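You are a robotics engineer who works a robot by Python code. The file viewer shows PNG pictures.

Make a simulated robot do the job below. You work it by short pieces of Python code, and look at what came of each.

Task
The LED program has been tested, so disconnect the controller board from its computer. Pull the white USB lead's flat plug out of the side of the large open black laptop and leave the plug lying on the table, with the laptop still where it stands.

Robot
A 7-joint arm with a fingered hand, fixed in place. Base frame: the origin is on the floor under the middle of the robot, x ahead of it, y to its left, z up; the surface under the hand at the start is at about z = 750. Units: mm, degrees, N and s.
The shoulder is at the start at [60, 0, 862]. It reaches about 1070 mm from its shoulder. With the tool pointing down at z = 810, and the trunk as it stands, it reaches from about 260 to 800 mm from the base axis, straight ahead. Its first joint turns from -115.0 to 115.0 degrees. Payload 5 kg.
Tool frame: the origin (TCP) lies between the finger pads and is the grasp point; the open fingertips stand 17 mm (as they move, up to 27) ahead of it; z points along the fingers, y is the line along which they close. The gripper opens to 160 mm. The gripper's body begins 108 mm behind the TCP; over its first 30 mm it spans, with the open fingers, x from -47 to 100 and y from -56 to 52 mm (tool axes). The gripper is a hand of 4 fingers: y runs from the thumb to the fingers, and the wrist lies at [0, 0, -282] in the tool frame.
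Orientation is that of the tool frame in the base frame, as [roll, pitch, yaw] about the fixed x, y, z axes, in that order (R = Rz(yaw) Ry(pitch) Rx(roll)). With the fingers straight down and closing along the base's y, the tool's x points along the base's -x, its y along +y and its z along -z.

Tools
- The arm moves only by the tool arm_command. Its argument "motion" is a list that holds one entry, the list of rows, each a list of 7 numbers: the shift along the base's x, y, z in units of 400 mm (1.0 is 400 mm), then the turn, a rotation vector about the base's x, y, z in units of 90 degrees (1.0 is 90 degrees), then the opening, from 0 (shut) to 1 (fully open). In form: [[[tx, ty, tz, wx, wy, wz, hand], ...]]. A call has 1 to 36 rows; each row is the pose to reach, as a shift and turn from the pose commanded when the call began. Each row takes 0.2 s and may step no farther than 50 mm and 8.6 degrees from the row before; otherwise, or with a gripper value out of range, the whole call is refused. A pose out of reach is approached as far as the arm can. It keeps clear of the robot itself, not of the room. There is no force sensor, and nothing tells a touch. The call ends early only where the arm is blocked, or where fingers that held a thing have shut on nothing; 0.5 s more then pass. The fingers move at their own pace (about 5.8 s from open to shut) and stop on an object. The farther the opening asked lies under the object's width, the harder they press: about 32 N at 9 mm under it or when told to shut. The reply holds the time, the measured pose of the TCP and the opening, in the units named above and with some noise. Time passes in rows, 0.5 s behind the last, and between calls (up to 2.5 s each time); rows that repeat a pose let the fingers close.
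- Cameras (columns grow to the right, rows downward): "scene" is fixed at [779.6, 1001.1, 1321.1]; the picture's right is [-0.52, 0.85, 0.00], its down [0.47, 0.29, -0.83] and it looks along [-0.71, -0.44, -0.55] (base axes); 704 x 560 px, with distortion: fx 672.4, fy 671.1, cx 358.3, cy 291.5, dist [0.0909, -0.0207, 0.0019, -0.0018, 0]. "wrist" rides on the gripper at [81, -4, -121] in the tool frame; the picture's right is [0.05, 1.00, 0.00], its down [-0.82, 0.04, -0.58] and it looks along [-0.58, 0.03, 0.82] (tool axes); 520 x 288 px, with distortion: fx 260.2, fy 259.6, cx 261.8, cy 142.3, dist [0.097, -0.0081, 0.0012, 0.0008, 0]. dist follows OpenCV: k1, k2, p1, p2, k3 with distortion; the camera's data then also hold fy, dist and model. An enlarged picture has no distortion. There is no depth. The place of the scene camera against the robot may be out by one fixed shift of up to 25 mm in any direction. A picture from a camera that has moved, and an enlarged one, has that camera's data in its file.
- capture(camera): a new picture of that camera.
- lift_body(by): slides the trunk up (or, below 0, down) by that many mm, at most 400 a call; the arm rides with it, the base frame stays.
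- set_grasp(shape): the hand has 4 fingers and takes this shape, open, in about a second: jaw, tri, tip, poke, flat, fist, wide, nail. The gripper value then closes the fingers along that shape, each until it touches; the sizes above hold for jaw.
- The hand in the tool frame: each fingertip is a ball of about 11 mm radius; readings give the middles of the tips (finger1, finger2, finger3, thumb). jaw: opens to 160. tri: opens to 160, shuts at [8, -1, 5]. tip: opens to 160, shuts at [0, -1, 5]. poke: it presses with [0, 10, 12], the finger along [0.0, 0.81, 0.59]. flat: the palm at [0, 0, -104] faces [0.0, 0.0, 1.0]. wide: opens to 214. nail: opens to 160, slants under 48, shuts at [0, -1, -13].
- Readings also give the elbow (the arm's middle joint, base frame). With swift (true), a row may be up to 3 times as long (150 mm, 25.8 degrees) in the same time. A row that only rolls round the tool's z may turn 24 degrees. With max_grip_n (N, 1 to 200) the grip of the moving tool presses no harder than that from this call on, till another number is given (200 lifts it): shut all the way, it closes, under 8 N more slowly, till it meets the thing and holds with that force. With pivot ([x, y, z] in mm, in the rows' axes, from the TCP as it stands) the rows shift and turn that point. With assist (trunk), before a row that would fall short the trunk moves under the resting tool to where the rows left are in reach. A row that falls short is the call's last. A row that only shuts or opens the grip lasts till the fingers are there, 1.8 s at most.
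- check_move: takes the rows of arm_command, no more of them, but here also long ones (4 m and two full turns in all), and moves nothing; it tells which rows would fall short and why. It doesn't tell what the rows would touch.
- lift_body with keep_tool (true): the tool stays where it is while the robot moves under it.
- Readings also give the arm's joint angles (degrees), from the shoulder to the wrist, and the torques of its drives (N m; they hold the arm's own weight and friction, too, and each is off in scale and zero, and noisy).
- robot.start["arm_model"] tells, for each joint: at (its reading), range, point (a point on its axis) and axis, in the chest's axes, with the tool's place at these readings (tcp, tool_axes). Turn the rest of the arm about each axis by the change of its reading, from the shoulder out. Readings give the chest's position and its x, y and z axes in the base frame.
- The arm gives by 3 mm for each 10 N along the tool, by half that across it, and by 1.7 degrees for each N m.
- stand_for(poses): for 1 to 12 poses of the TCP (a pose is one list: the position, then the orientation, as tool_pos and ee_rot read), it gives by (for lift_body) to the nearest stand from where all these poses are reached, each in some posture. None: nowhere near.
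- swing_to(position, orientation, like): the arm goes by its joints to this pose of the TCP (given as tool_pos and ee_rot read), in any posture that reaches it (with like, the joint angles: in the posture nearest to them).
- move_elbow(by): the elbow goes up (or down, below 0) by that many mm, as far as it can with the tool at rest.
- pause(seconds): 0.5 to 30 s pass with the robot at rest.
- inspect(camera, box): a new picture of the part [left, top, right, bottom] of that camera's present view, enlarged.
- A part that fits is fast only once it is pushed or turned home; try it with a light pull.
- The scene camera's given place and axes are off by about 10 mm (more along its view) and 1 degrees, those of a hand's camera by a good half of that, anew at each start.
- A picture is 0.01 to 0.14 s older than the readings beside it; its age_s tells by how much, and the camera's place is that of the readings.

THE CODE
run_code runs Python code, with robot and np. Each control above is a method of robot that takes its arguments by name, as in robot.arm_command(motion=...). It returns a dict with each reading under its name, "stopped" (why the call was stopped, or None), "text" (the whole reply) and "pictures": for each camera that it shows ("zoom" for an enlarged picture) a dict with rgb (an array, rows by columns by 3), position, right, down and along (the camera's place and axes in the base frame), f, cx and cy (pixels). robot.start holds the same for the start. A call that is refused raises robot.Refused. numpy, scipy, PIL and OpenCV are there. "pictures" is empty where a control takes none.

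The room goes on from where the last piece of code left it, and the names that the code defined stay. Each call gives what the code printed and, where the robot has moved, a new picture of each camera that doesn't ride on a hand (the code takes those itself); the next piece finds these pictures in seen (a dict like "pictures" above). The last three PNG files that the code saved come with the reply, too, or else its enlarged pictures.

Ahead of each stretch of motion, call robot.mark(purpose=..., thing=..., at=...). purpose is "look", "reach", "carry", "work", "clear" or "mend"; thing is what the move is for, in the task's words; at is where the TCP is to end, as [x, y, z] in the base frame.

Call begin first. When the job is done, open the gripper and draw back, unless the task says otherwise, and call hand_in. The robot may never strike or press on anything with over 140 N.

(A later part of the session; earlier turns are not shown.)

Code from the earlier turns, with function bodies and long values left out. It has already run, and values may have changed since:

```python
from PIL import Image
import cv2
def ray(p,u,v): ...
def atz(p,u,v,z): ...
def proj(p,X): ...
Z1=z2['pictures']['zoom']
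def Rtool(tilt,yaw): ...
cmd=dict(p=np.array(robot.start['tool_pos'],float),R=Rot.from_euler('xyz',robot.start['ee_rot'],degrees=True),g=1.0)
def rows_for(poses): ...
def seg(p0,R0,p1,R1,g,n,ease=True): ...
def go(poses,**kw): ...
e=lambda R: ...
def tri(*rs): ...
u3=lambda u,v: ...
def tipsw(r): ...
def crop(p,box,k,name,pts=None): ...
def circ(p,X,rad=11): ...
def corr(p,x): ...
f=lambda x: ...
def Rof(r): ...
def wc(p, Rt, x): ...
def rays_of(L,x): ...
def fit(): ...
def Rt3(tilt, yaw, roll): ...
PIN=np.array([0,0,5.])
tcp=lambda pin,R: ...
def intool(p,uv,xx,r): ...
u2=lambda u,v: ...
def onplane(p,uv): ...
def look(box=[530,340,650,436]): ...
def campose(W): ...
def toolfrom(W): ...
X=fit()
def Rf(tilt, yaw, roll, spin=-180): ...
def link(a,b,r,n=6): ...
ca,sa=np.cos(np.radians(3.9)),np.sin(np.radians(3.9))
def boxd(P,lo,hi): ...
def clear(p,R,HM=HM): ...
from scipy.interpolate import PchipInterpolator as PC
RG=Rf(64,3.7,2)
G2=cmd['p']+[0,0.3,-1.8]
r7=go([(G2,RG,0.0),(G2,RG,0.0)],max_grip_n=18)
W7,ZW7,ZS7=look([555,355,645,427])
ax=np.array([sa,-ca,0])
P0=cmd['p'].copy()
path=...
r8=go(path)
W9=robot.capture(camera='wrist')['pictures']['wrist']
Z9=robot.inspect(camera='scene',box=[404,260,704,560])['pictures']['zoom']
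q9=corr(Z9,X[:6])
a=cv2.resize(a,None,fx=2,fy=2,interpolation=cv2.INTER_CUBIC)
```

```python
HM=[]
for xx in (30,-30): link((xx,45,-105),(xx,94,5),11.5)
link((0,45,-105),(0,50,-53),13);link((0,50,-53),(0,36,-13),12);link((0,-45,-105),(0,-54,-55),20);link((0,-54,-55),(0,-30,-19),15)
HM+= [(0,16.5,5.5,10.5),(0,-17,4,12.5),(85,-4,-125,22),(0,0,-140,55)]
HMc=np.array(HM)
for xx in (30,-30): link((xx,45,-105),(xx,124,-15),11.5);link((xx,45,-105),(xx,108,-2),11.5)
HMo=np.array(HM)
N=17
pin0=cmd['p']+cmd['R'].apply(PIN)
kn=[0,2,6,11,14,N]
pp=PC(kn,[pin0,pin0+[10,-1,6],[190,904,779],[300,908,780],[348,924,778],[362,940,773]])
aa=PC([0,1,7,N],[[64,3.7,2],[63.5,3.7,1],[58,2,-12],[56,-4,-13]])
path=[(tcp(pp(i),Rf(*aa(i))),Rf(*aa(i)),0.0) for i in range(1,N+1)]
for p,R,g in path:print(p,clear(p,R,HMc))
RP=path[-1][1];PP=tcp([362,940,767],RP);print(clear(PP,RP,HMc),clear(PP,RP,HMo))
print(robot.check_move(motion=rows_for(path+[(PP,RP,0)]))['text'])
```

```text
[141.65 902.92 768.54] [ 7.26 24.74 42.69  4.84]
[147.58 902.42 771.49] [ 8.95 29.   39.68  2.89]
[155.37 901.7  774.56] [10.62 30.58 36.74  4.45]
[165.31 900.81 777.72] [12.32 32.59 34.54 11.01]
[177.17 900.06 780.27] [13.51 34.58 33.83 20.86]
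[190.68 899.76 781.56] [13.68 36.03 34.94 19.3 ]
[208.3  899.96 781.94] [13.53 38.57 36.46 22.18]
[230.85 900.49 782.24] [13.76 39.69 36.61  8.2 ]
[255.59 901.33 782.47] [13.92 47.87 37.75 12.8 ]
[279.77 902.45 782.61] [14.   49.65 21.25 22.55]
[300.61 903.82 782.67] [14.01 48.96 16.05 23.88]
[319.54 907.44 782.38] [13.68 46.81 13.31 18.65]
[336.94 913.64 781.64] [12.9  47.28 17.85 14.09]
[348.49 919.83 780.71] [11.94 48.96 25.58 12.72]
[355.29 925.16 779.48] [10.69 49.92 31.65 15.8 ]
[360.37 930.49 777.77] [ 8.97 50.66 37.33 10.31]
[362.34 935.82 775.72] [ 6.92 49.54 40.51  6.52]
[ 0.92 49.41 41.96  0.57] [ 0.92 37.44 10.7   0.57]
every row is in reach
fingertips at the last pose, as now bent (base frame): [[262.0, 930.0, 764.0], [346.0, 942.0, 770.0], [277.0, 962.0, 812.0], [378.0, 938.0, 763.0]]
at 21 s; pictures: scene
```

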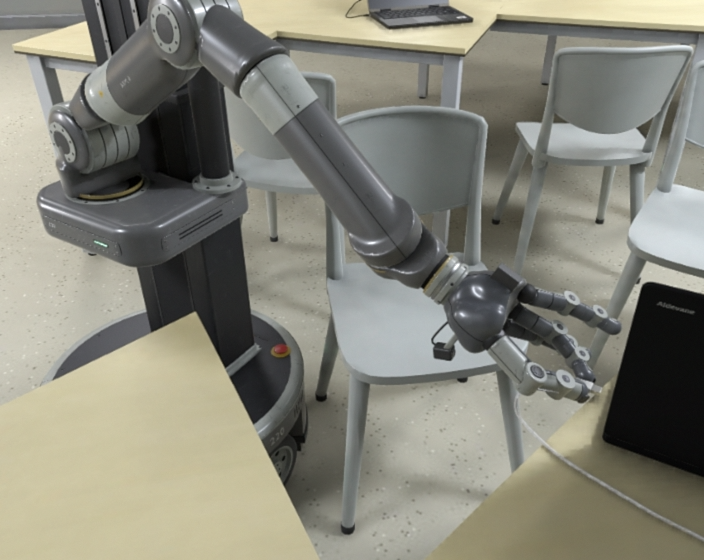

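```python
pp=PC(kn,[pin0,pin0+[10,-1,6],[190,902,779],[300,903,780],[350,920,778],[364,940,773]])
path=[(tcp(pp(i),Rf(*aa(i))),Rf(*aa(i)),0.0) for i in range(1,N+1)]
robot.mark(purpose='carry',thing="white USB lead's flat plug",at=[364,936,770])
r9=go(path)
W10,ZW10,ZS10=look([364,330,704,560]);print(cmd['p'],tipsw(r9))
```

```text
clock: 25.4
tool_pos: [362.4, 934.6, 776.9]
ee_rot: [157.7, 53.8, -112.5]
finger_gap: 10.7
shape: tip
fingertips: [[30.4, 93.8, 5.5], [-0.1, 16.5, 5.5], [-30.2, 95.4, 3.6], [0.2, -17.9, 3.4]]
joint angles: [-67.9, 70.1, -9.8, 30.0, -113.1, -43.4, 58.4]
joint torques: [-1.0, -36.89, 1.45, -18.6, 0.91, 0.71, 0.27]
elbow: [208.9, 346.5, 958.2]
joints allow a turn about the tool's z of: [110.0, -240.0]
trunk travel left (down, up): [-471.0, 519.0]
chest position: [-0.3, -0.2, 860.7]
chest axes: [[1.0, 0.0, 0.0], [0.0, 1.0, -0.0003], [0.0, 0.0003, 1.0]]
stopped None
[364.34 935.82 775.72] [[264.   929.28 770.38]
 [346.03 940.42 777.67]
 [276.27 960.87 820.68]
 [379.53 936.06 770.87]]
at 25 s; pictures: scene, w1.png, a.png, b.png
```

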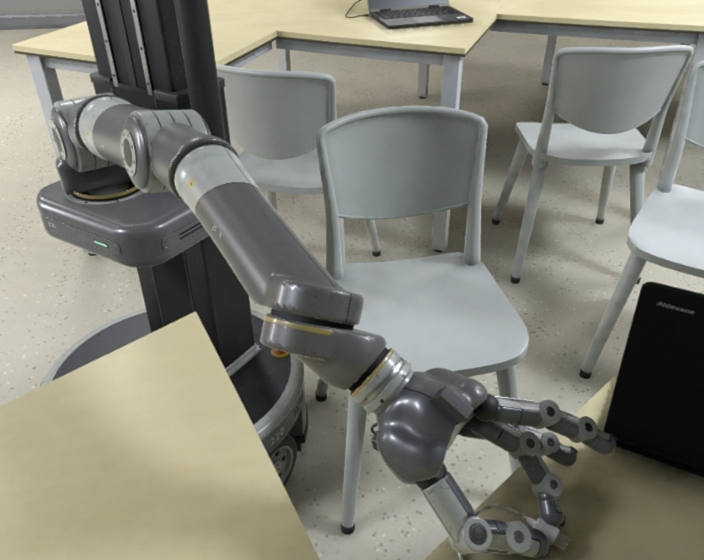

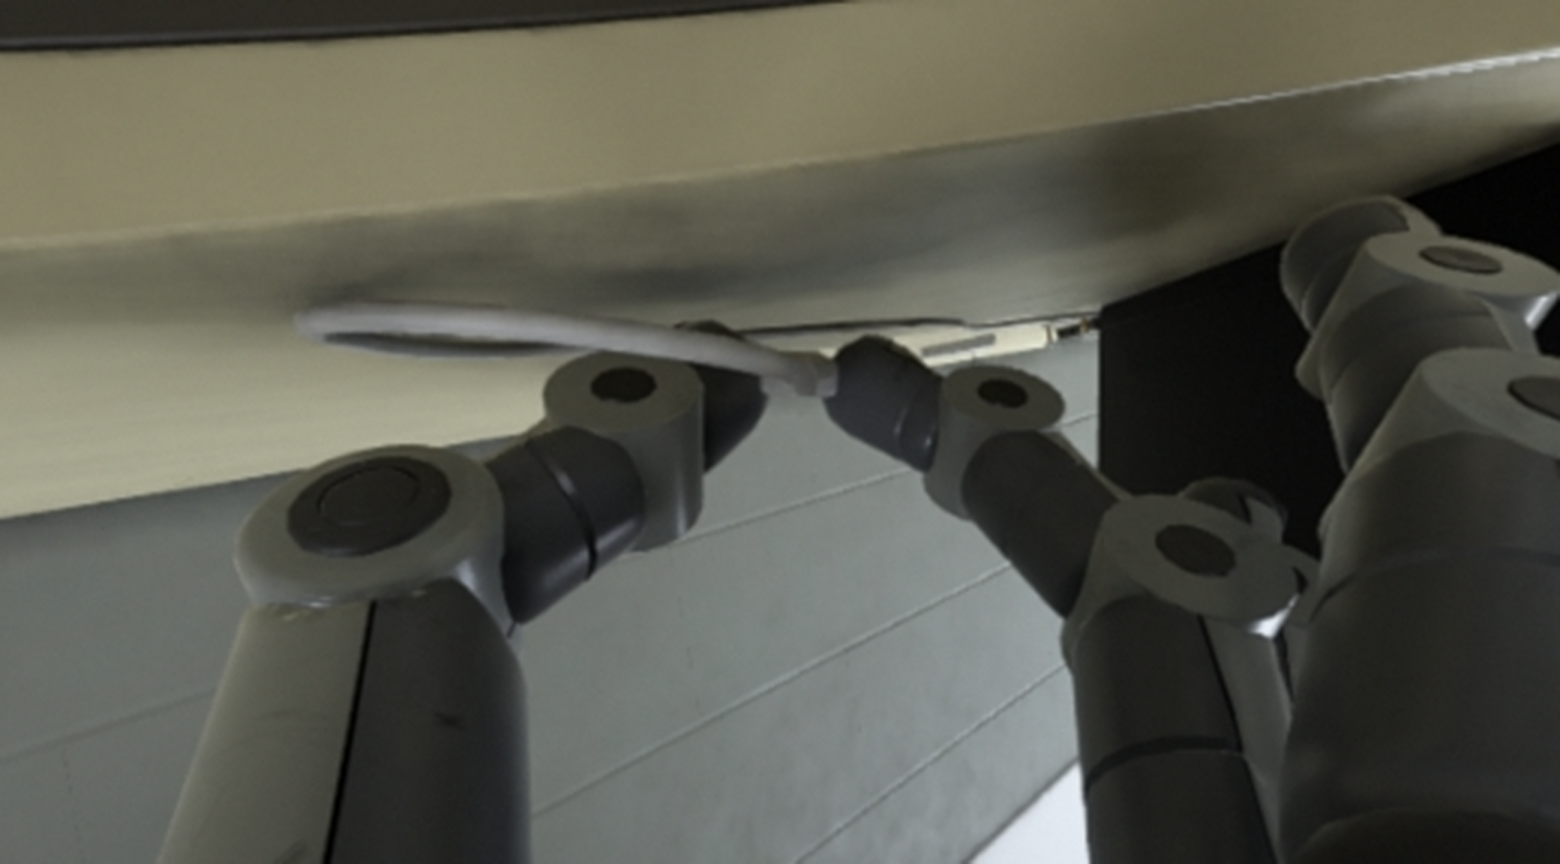

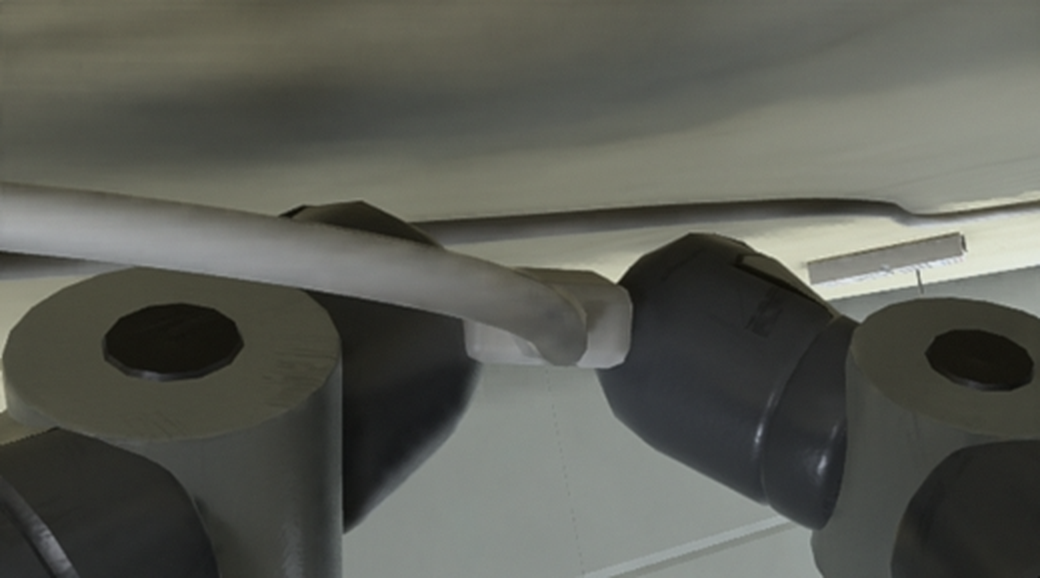

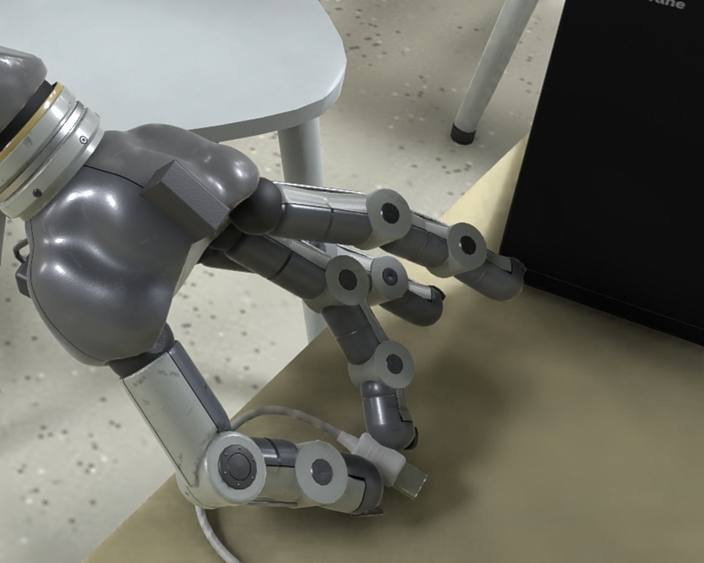

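```python
RP=cmd['R'];P0=cmd['p'].copy();PL=P0+[0,1,-7.5]
robot.mark(purpose='carry',thing="white USB lead's flat plug",at=[float(a) for a in PL])
r10=go([(P0+[0,.5,-3.5],RP,0),(P0+[0,1,-6.2],RP,0),(PL,RP,0),(PL,RP,0.11),(PL,RP,0.2)])
W11,ZW11,ZS11=look([444,400,644,560]);print(cmd['p'],tipsw(r10))
```

```text
clock: 27.7
tool_pos: [361.2, 937.5, 773.2]
ee_rot: [157.8, 54.3, -112.2]
finger_gap: 34.9
shape: tip
fingertips: [[30.0, 124.1, -14.5], [0.3, 25.5, 7.7], [-30.6, 121.8, -12.2], [-0.3, -31.6, 3.2]]
joint angles: [-67.9, 70.4, -9.6, 30.0, -112.8, -42.7, 57.3]
joint torques: [0.42, -30.66, 0.46, -12.55, 0.37, 0.3, 0.28]
elbow: [209.7, 348.6, 956.6]
joints allow a turn about the tool's z of: [110.0, -240.0]
trunk travel left (down, up): [-471.0, 519.0]
chest position: [-0.6, -0.7, 860.8]
chest axes: [[1.0, 0.0002, 0.0004], [-0.0002, 1.0, 0.0003], [-0.0004, -0.0003, 1.0]]
stopped None
[364.34 936.82 768.22] [[234.77 917.29 784.03]
 [335.81 945.47 774.42]
 [250.22 951.8  831.5 ]
 [391.81 938.27 764.75]]
at 28 s; pictures: scene, w1.png, a.png, b.png
```

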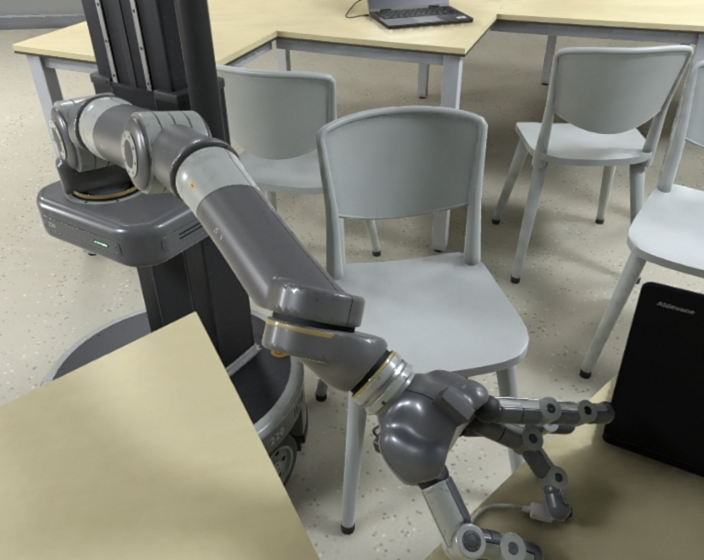

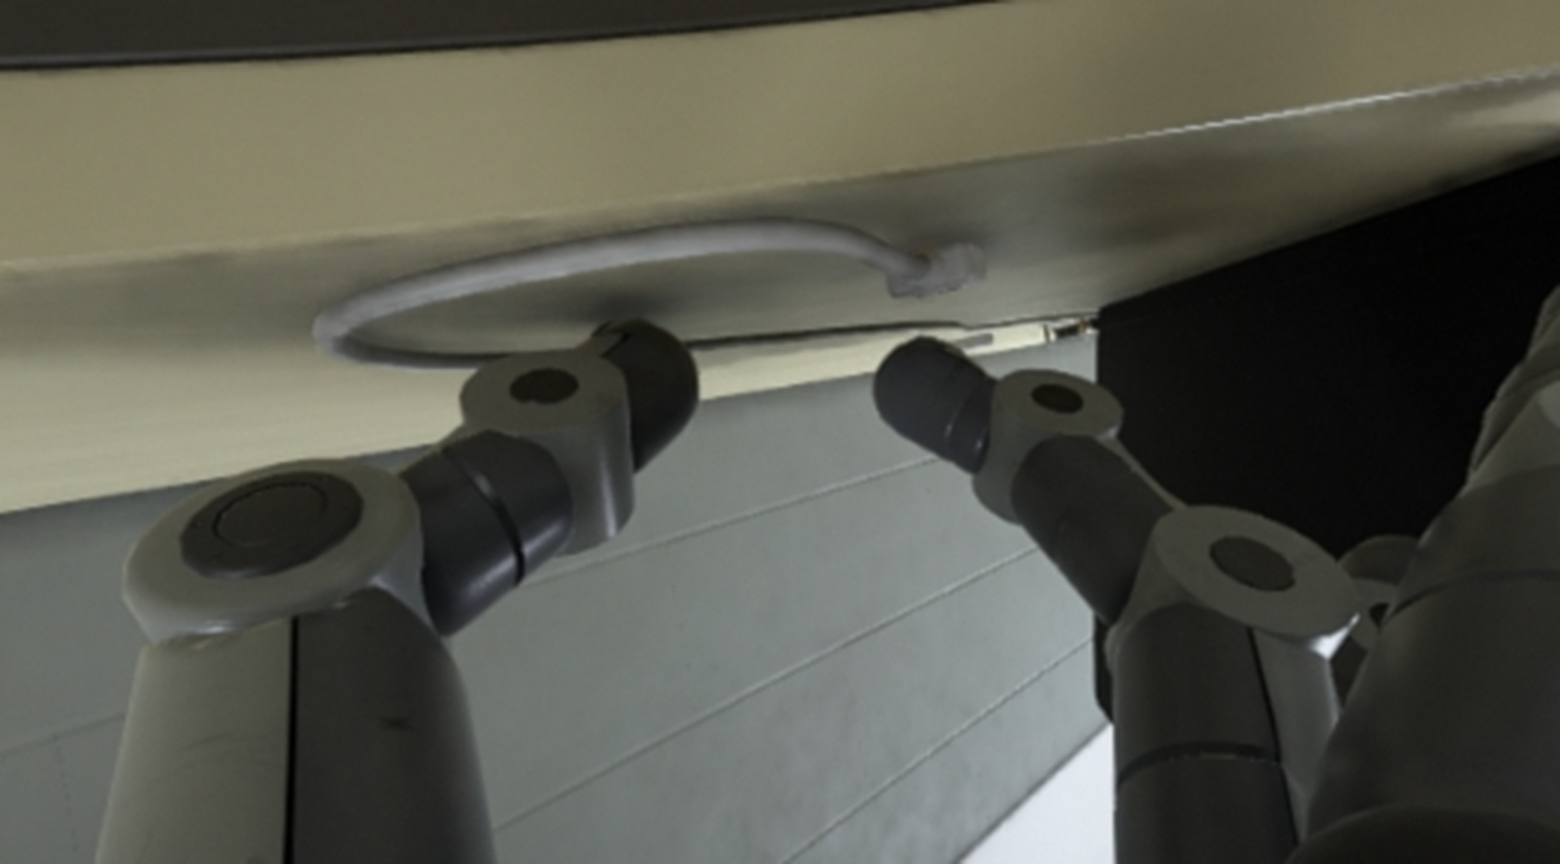

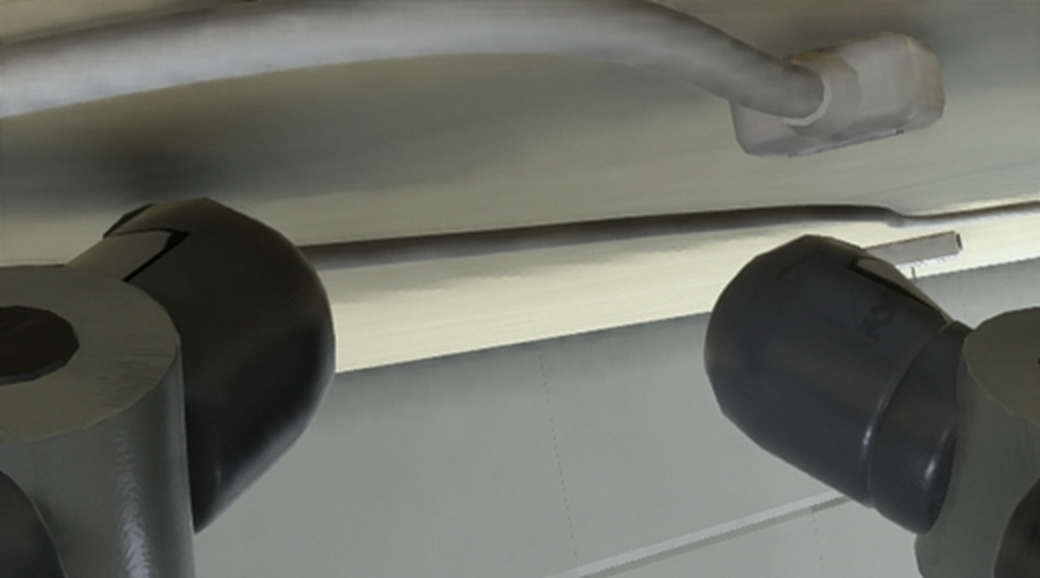

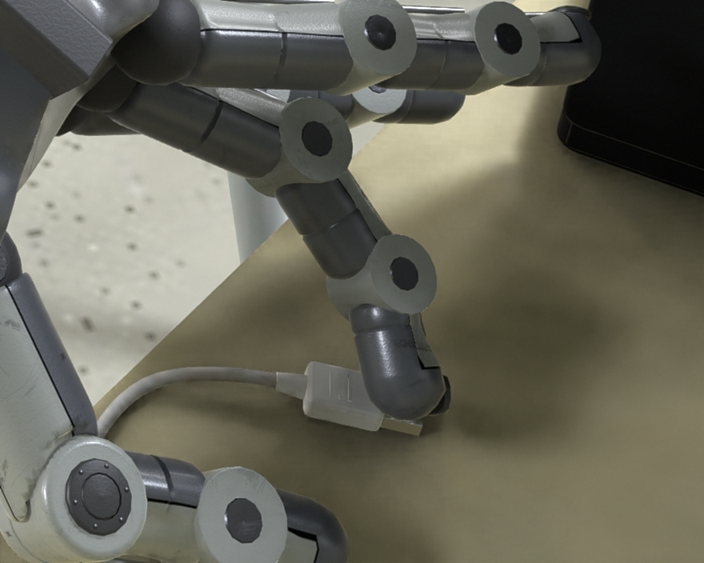

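```python
P0=cmd['p'].copy()
path=[(P0+d,RP,g) for d,g in [((0,-3,12),.2),((2,-12,25),.25),((4,-28,42),.6),((5,-50,62),.6),((5,-75,84),.6),((5,-100,105),.6),((5,-120,121),.6),((5,-133,131),.6),((5,-138,135),.6)]]
print(np.array([clear(p,R,HMo) for p,R,g in path]).min(0))
robot.mark(purpose='clear',thing="white USB lead's flat plug",at=[float(a) for a in path[-1][0]])
r11=go(path)
ZF=robot.inspect(camera='scene',box=[404,260,704,560])['pictures']['zoom']
Image.fromarray(np.hstack([Z1['rgb'],ZF['rgb']])).save('a.png')
ZP=robot.inspect(camera='scene',box=[470,460,595,560])['pictures']['zoom'];Image.fromarray(ZP['rgb']).save('b.png')
WF=robot.capture(camera='wrist')['pictures']['wrist'];Image.fromarray(WF['rgb'][::-1,::-1]).resize((1560,864),Image.LANCZOS).save('w1.png')
pl=atz(corr(ZS11,X[:6]),338,388,758);print(pl,proj(corr(ZP,X[:6]),pl))
```

```text
[11.42 44.19 10.71 11.34]
clock: 29.9
tool_pos: [369.1, 798.8, 904.1]
ee_rot: [157.7, 53.8, -112.5]
finger_gap: 95.1
shape: tip
fingertips: [[30.1, 124.9, -15.5], [0.1, 58.8, 5.8], [-29.8, 124.9, -15.8], [0.0, -61.6, 4.4]]
joint angles: [-62.0, 37.3, -3.5, 71.5, -108.5, -40.9, 41.1]
joint torques: [-1.29, -29.09, 1.41, -18.72, 0.86, 0.25, 0.3]
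elbow: [187.8, 232.2, 1146.2]
joints allow a turn about the tool's z of: [130.0, -240.0]
trunk travel left (down, up): [-471.0, 519.0]
chest position: [-0.2, 1.2, 861.7]
chest axes: [[1.0, 0.0, 0.0], [0.0, 1.0, -0.0003], [0.0, 0.0003, 1.0]]
stopped None
[334.32 927.55 758.  ] [[393.89 283.44]]
at 30 s; pictures: scene, a.png, b.png, w1.png
```

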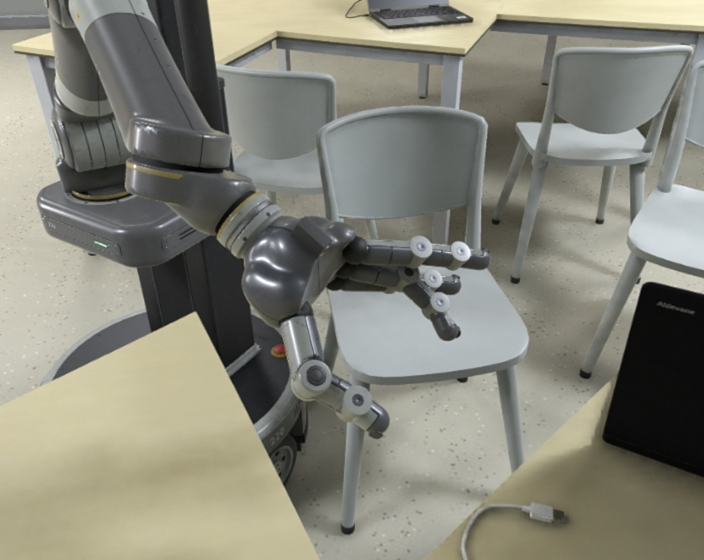

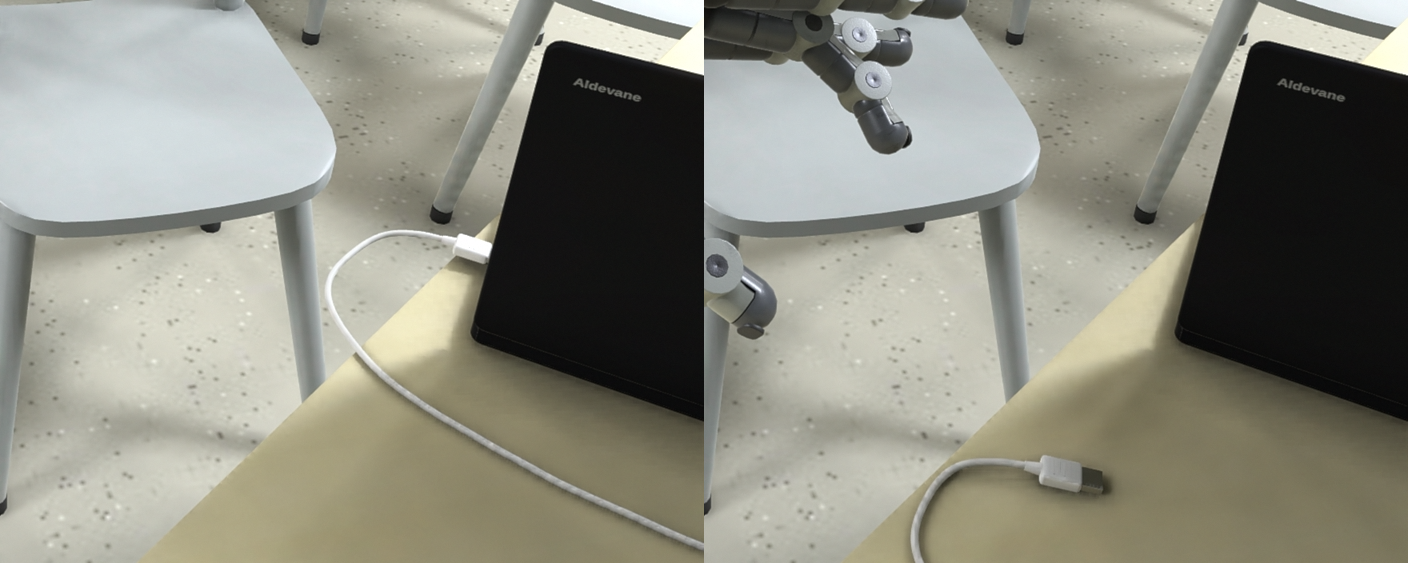

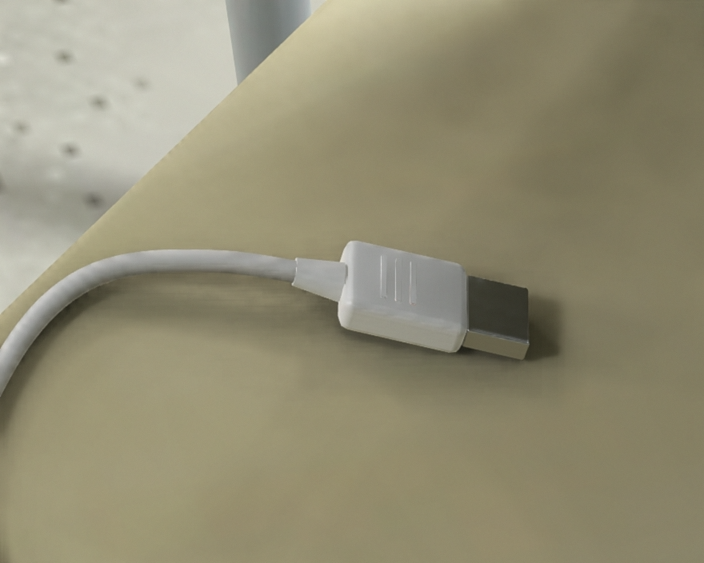

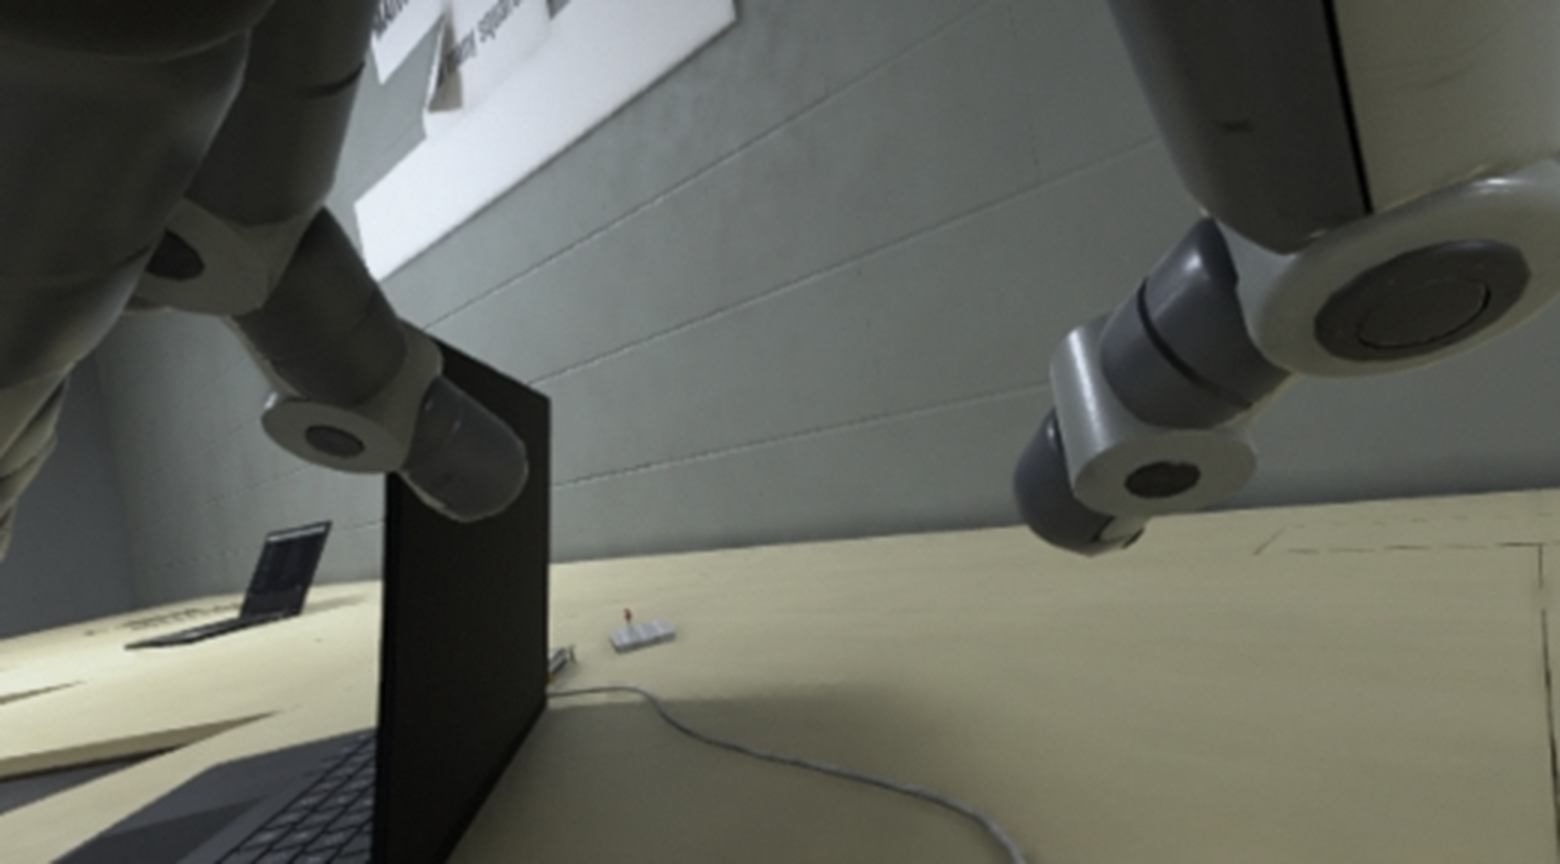

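Request:
hand_in()

```text
Handed in.
```

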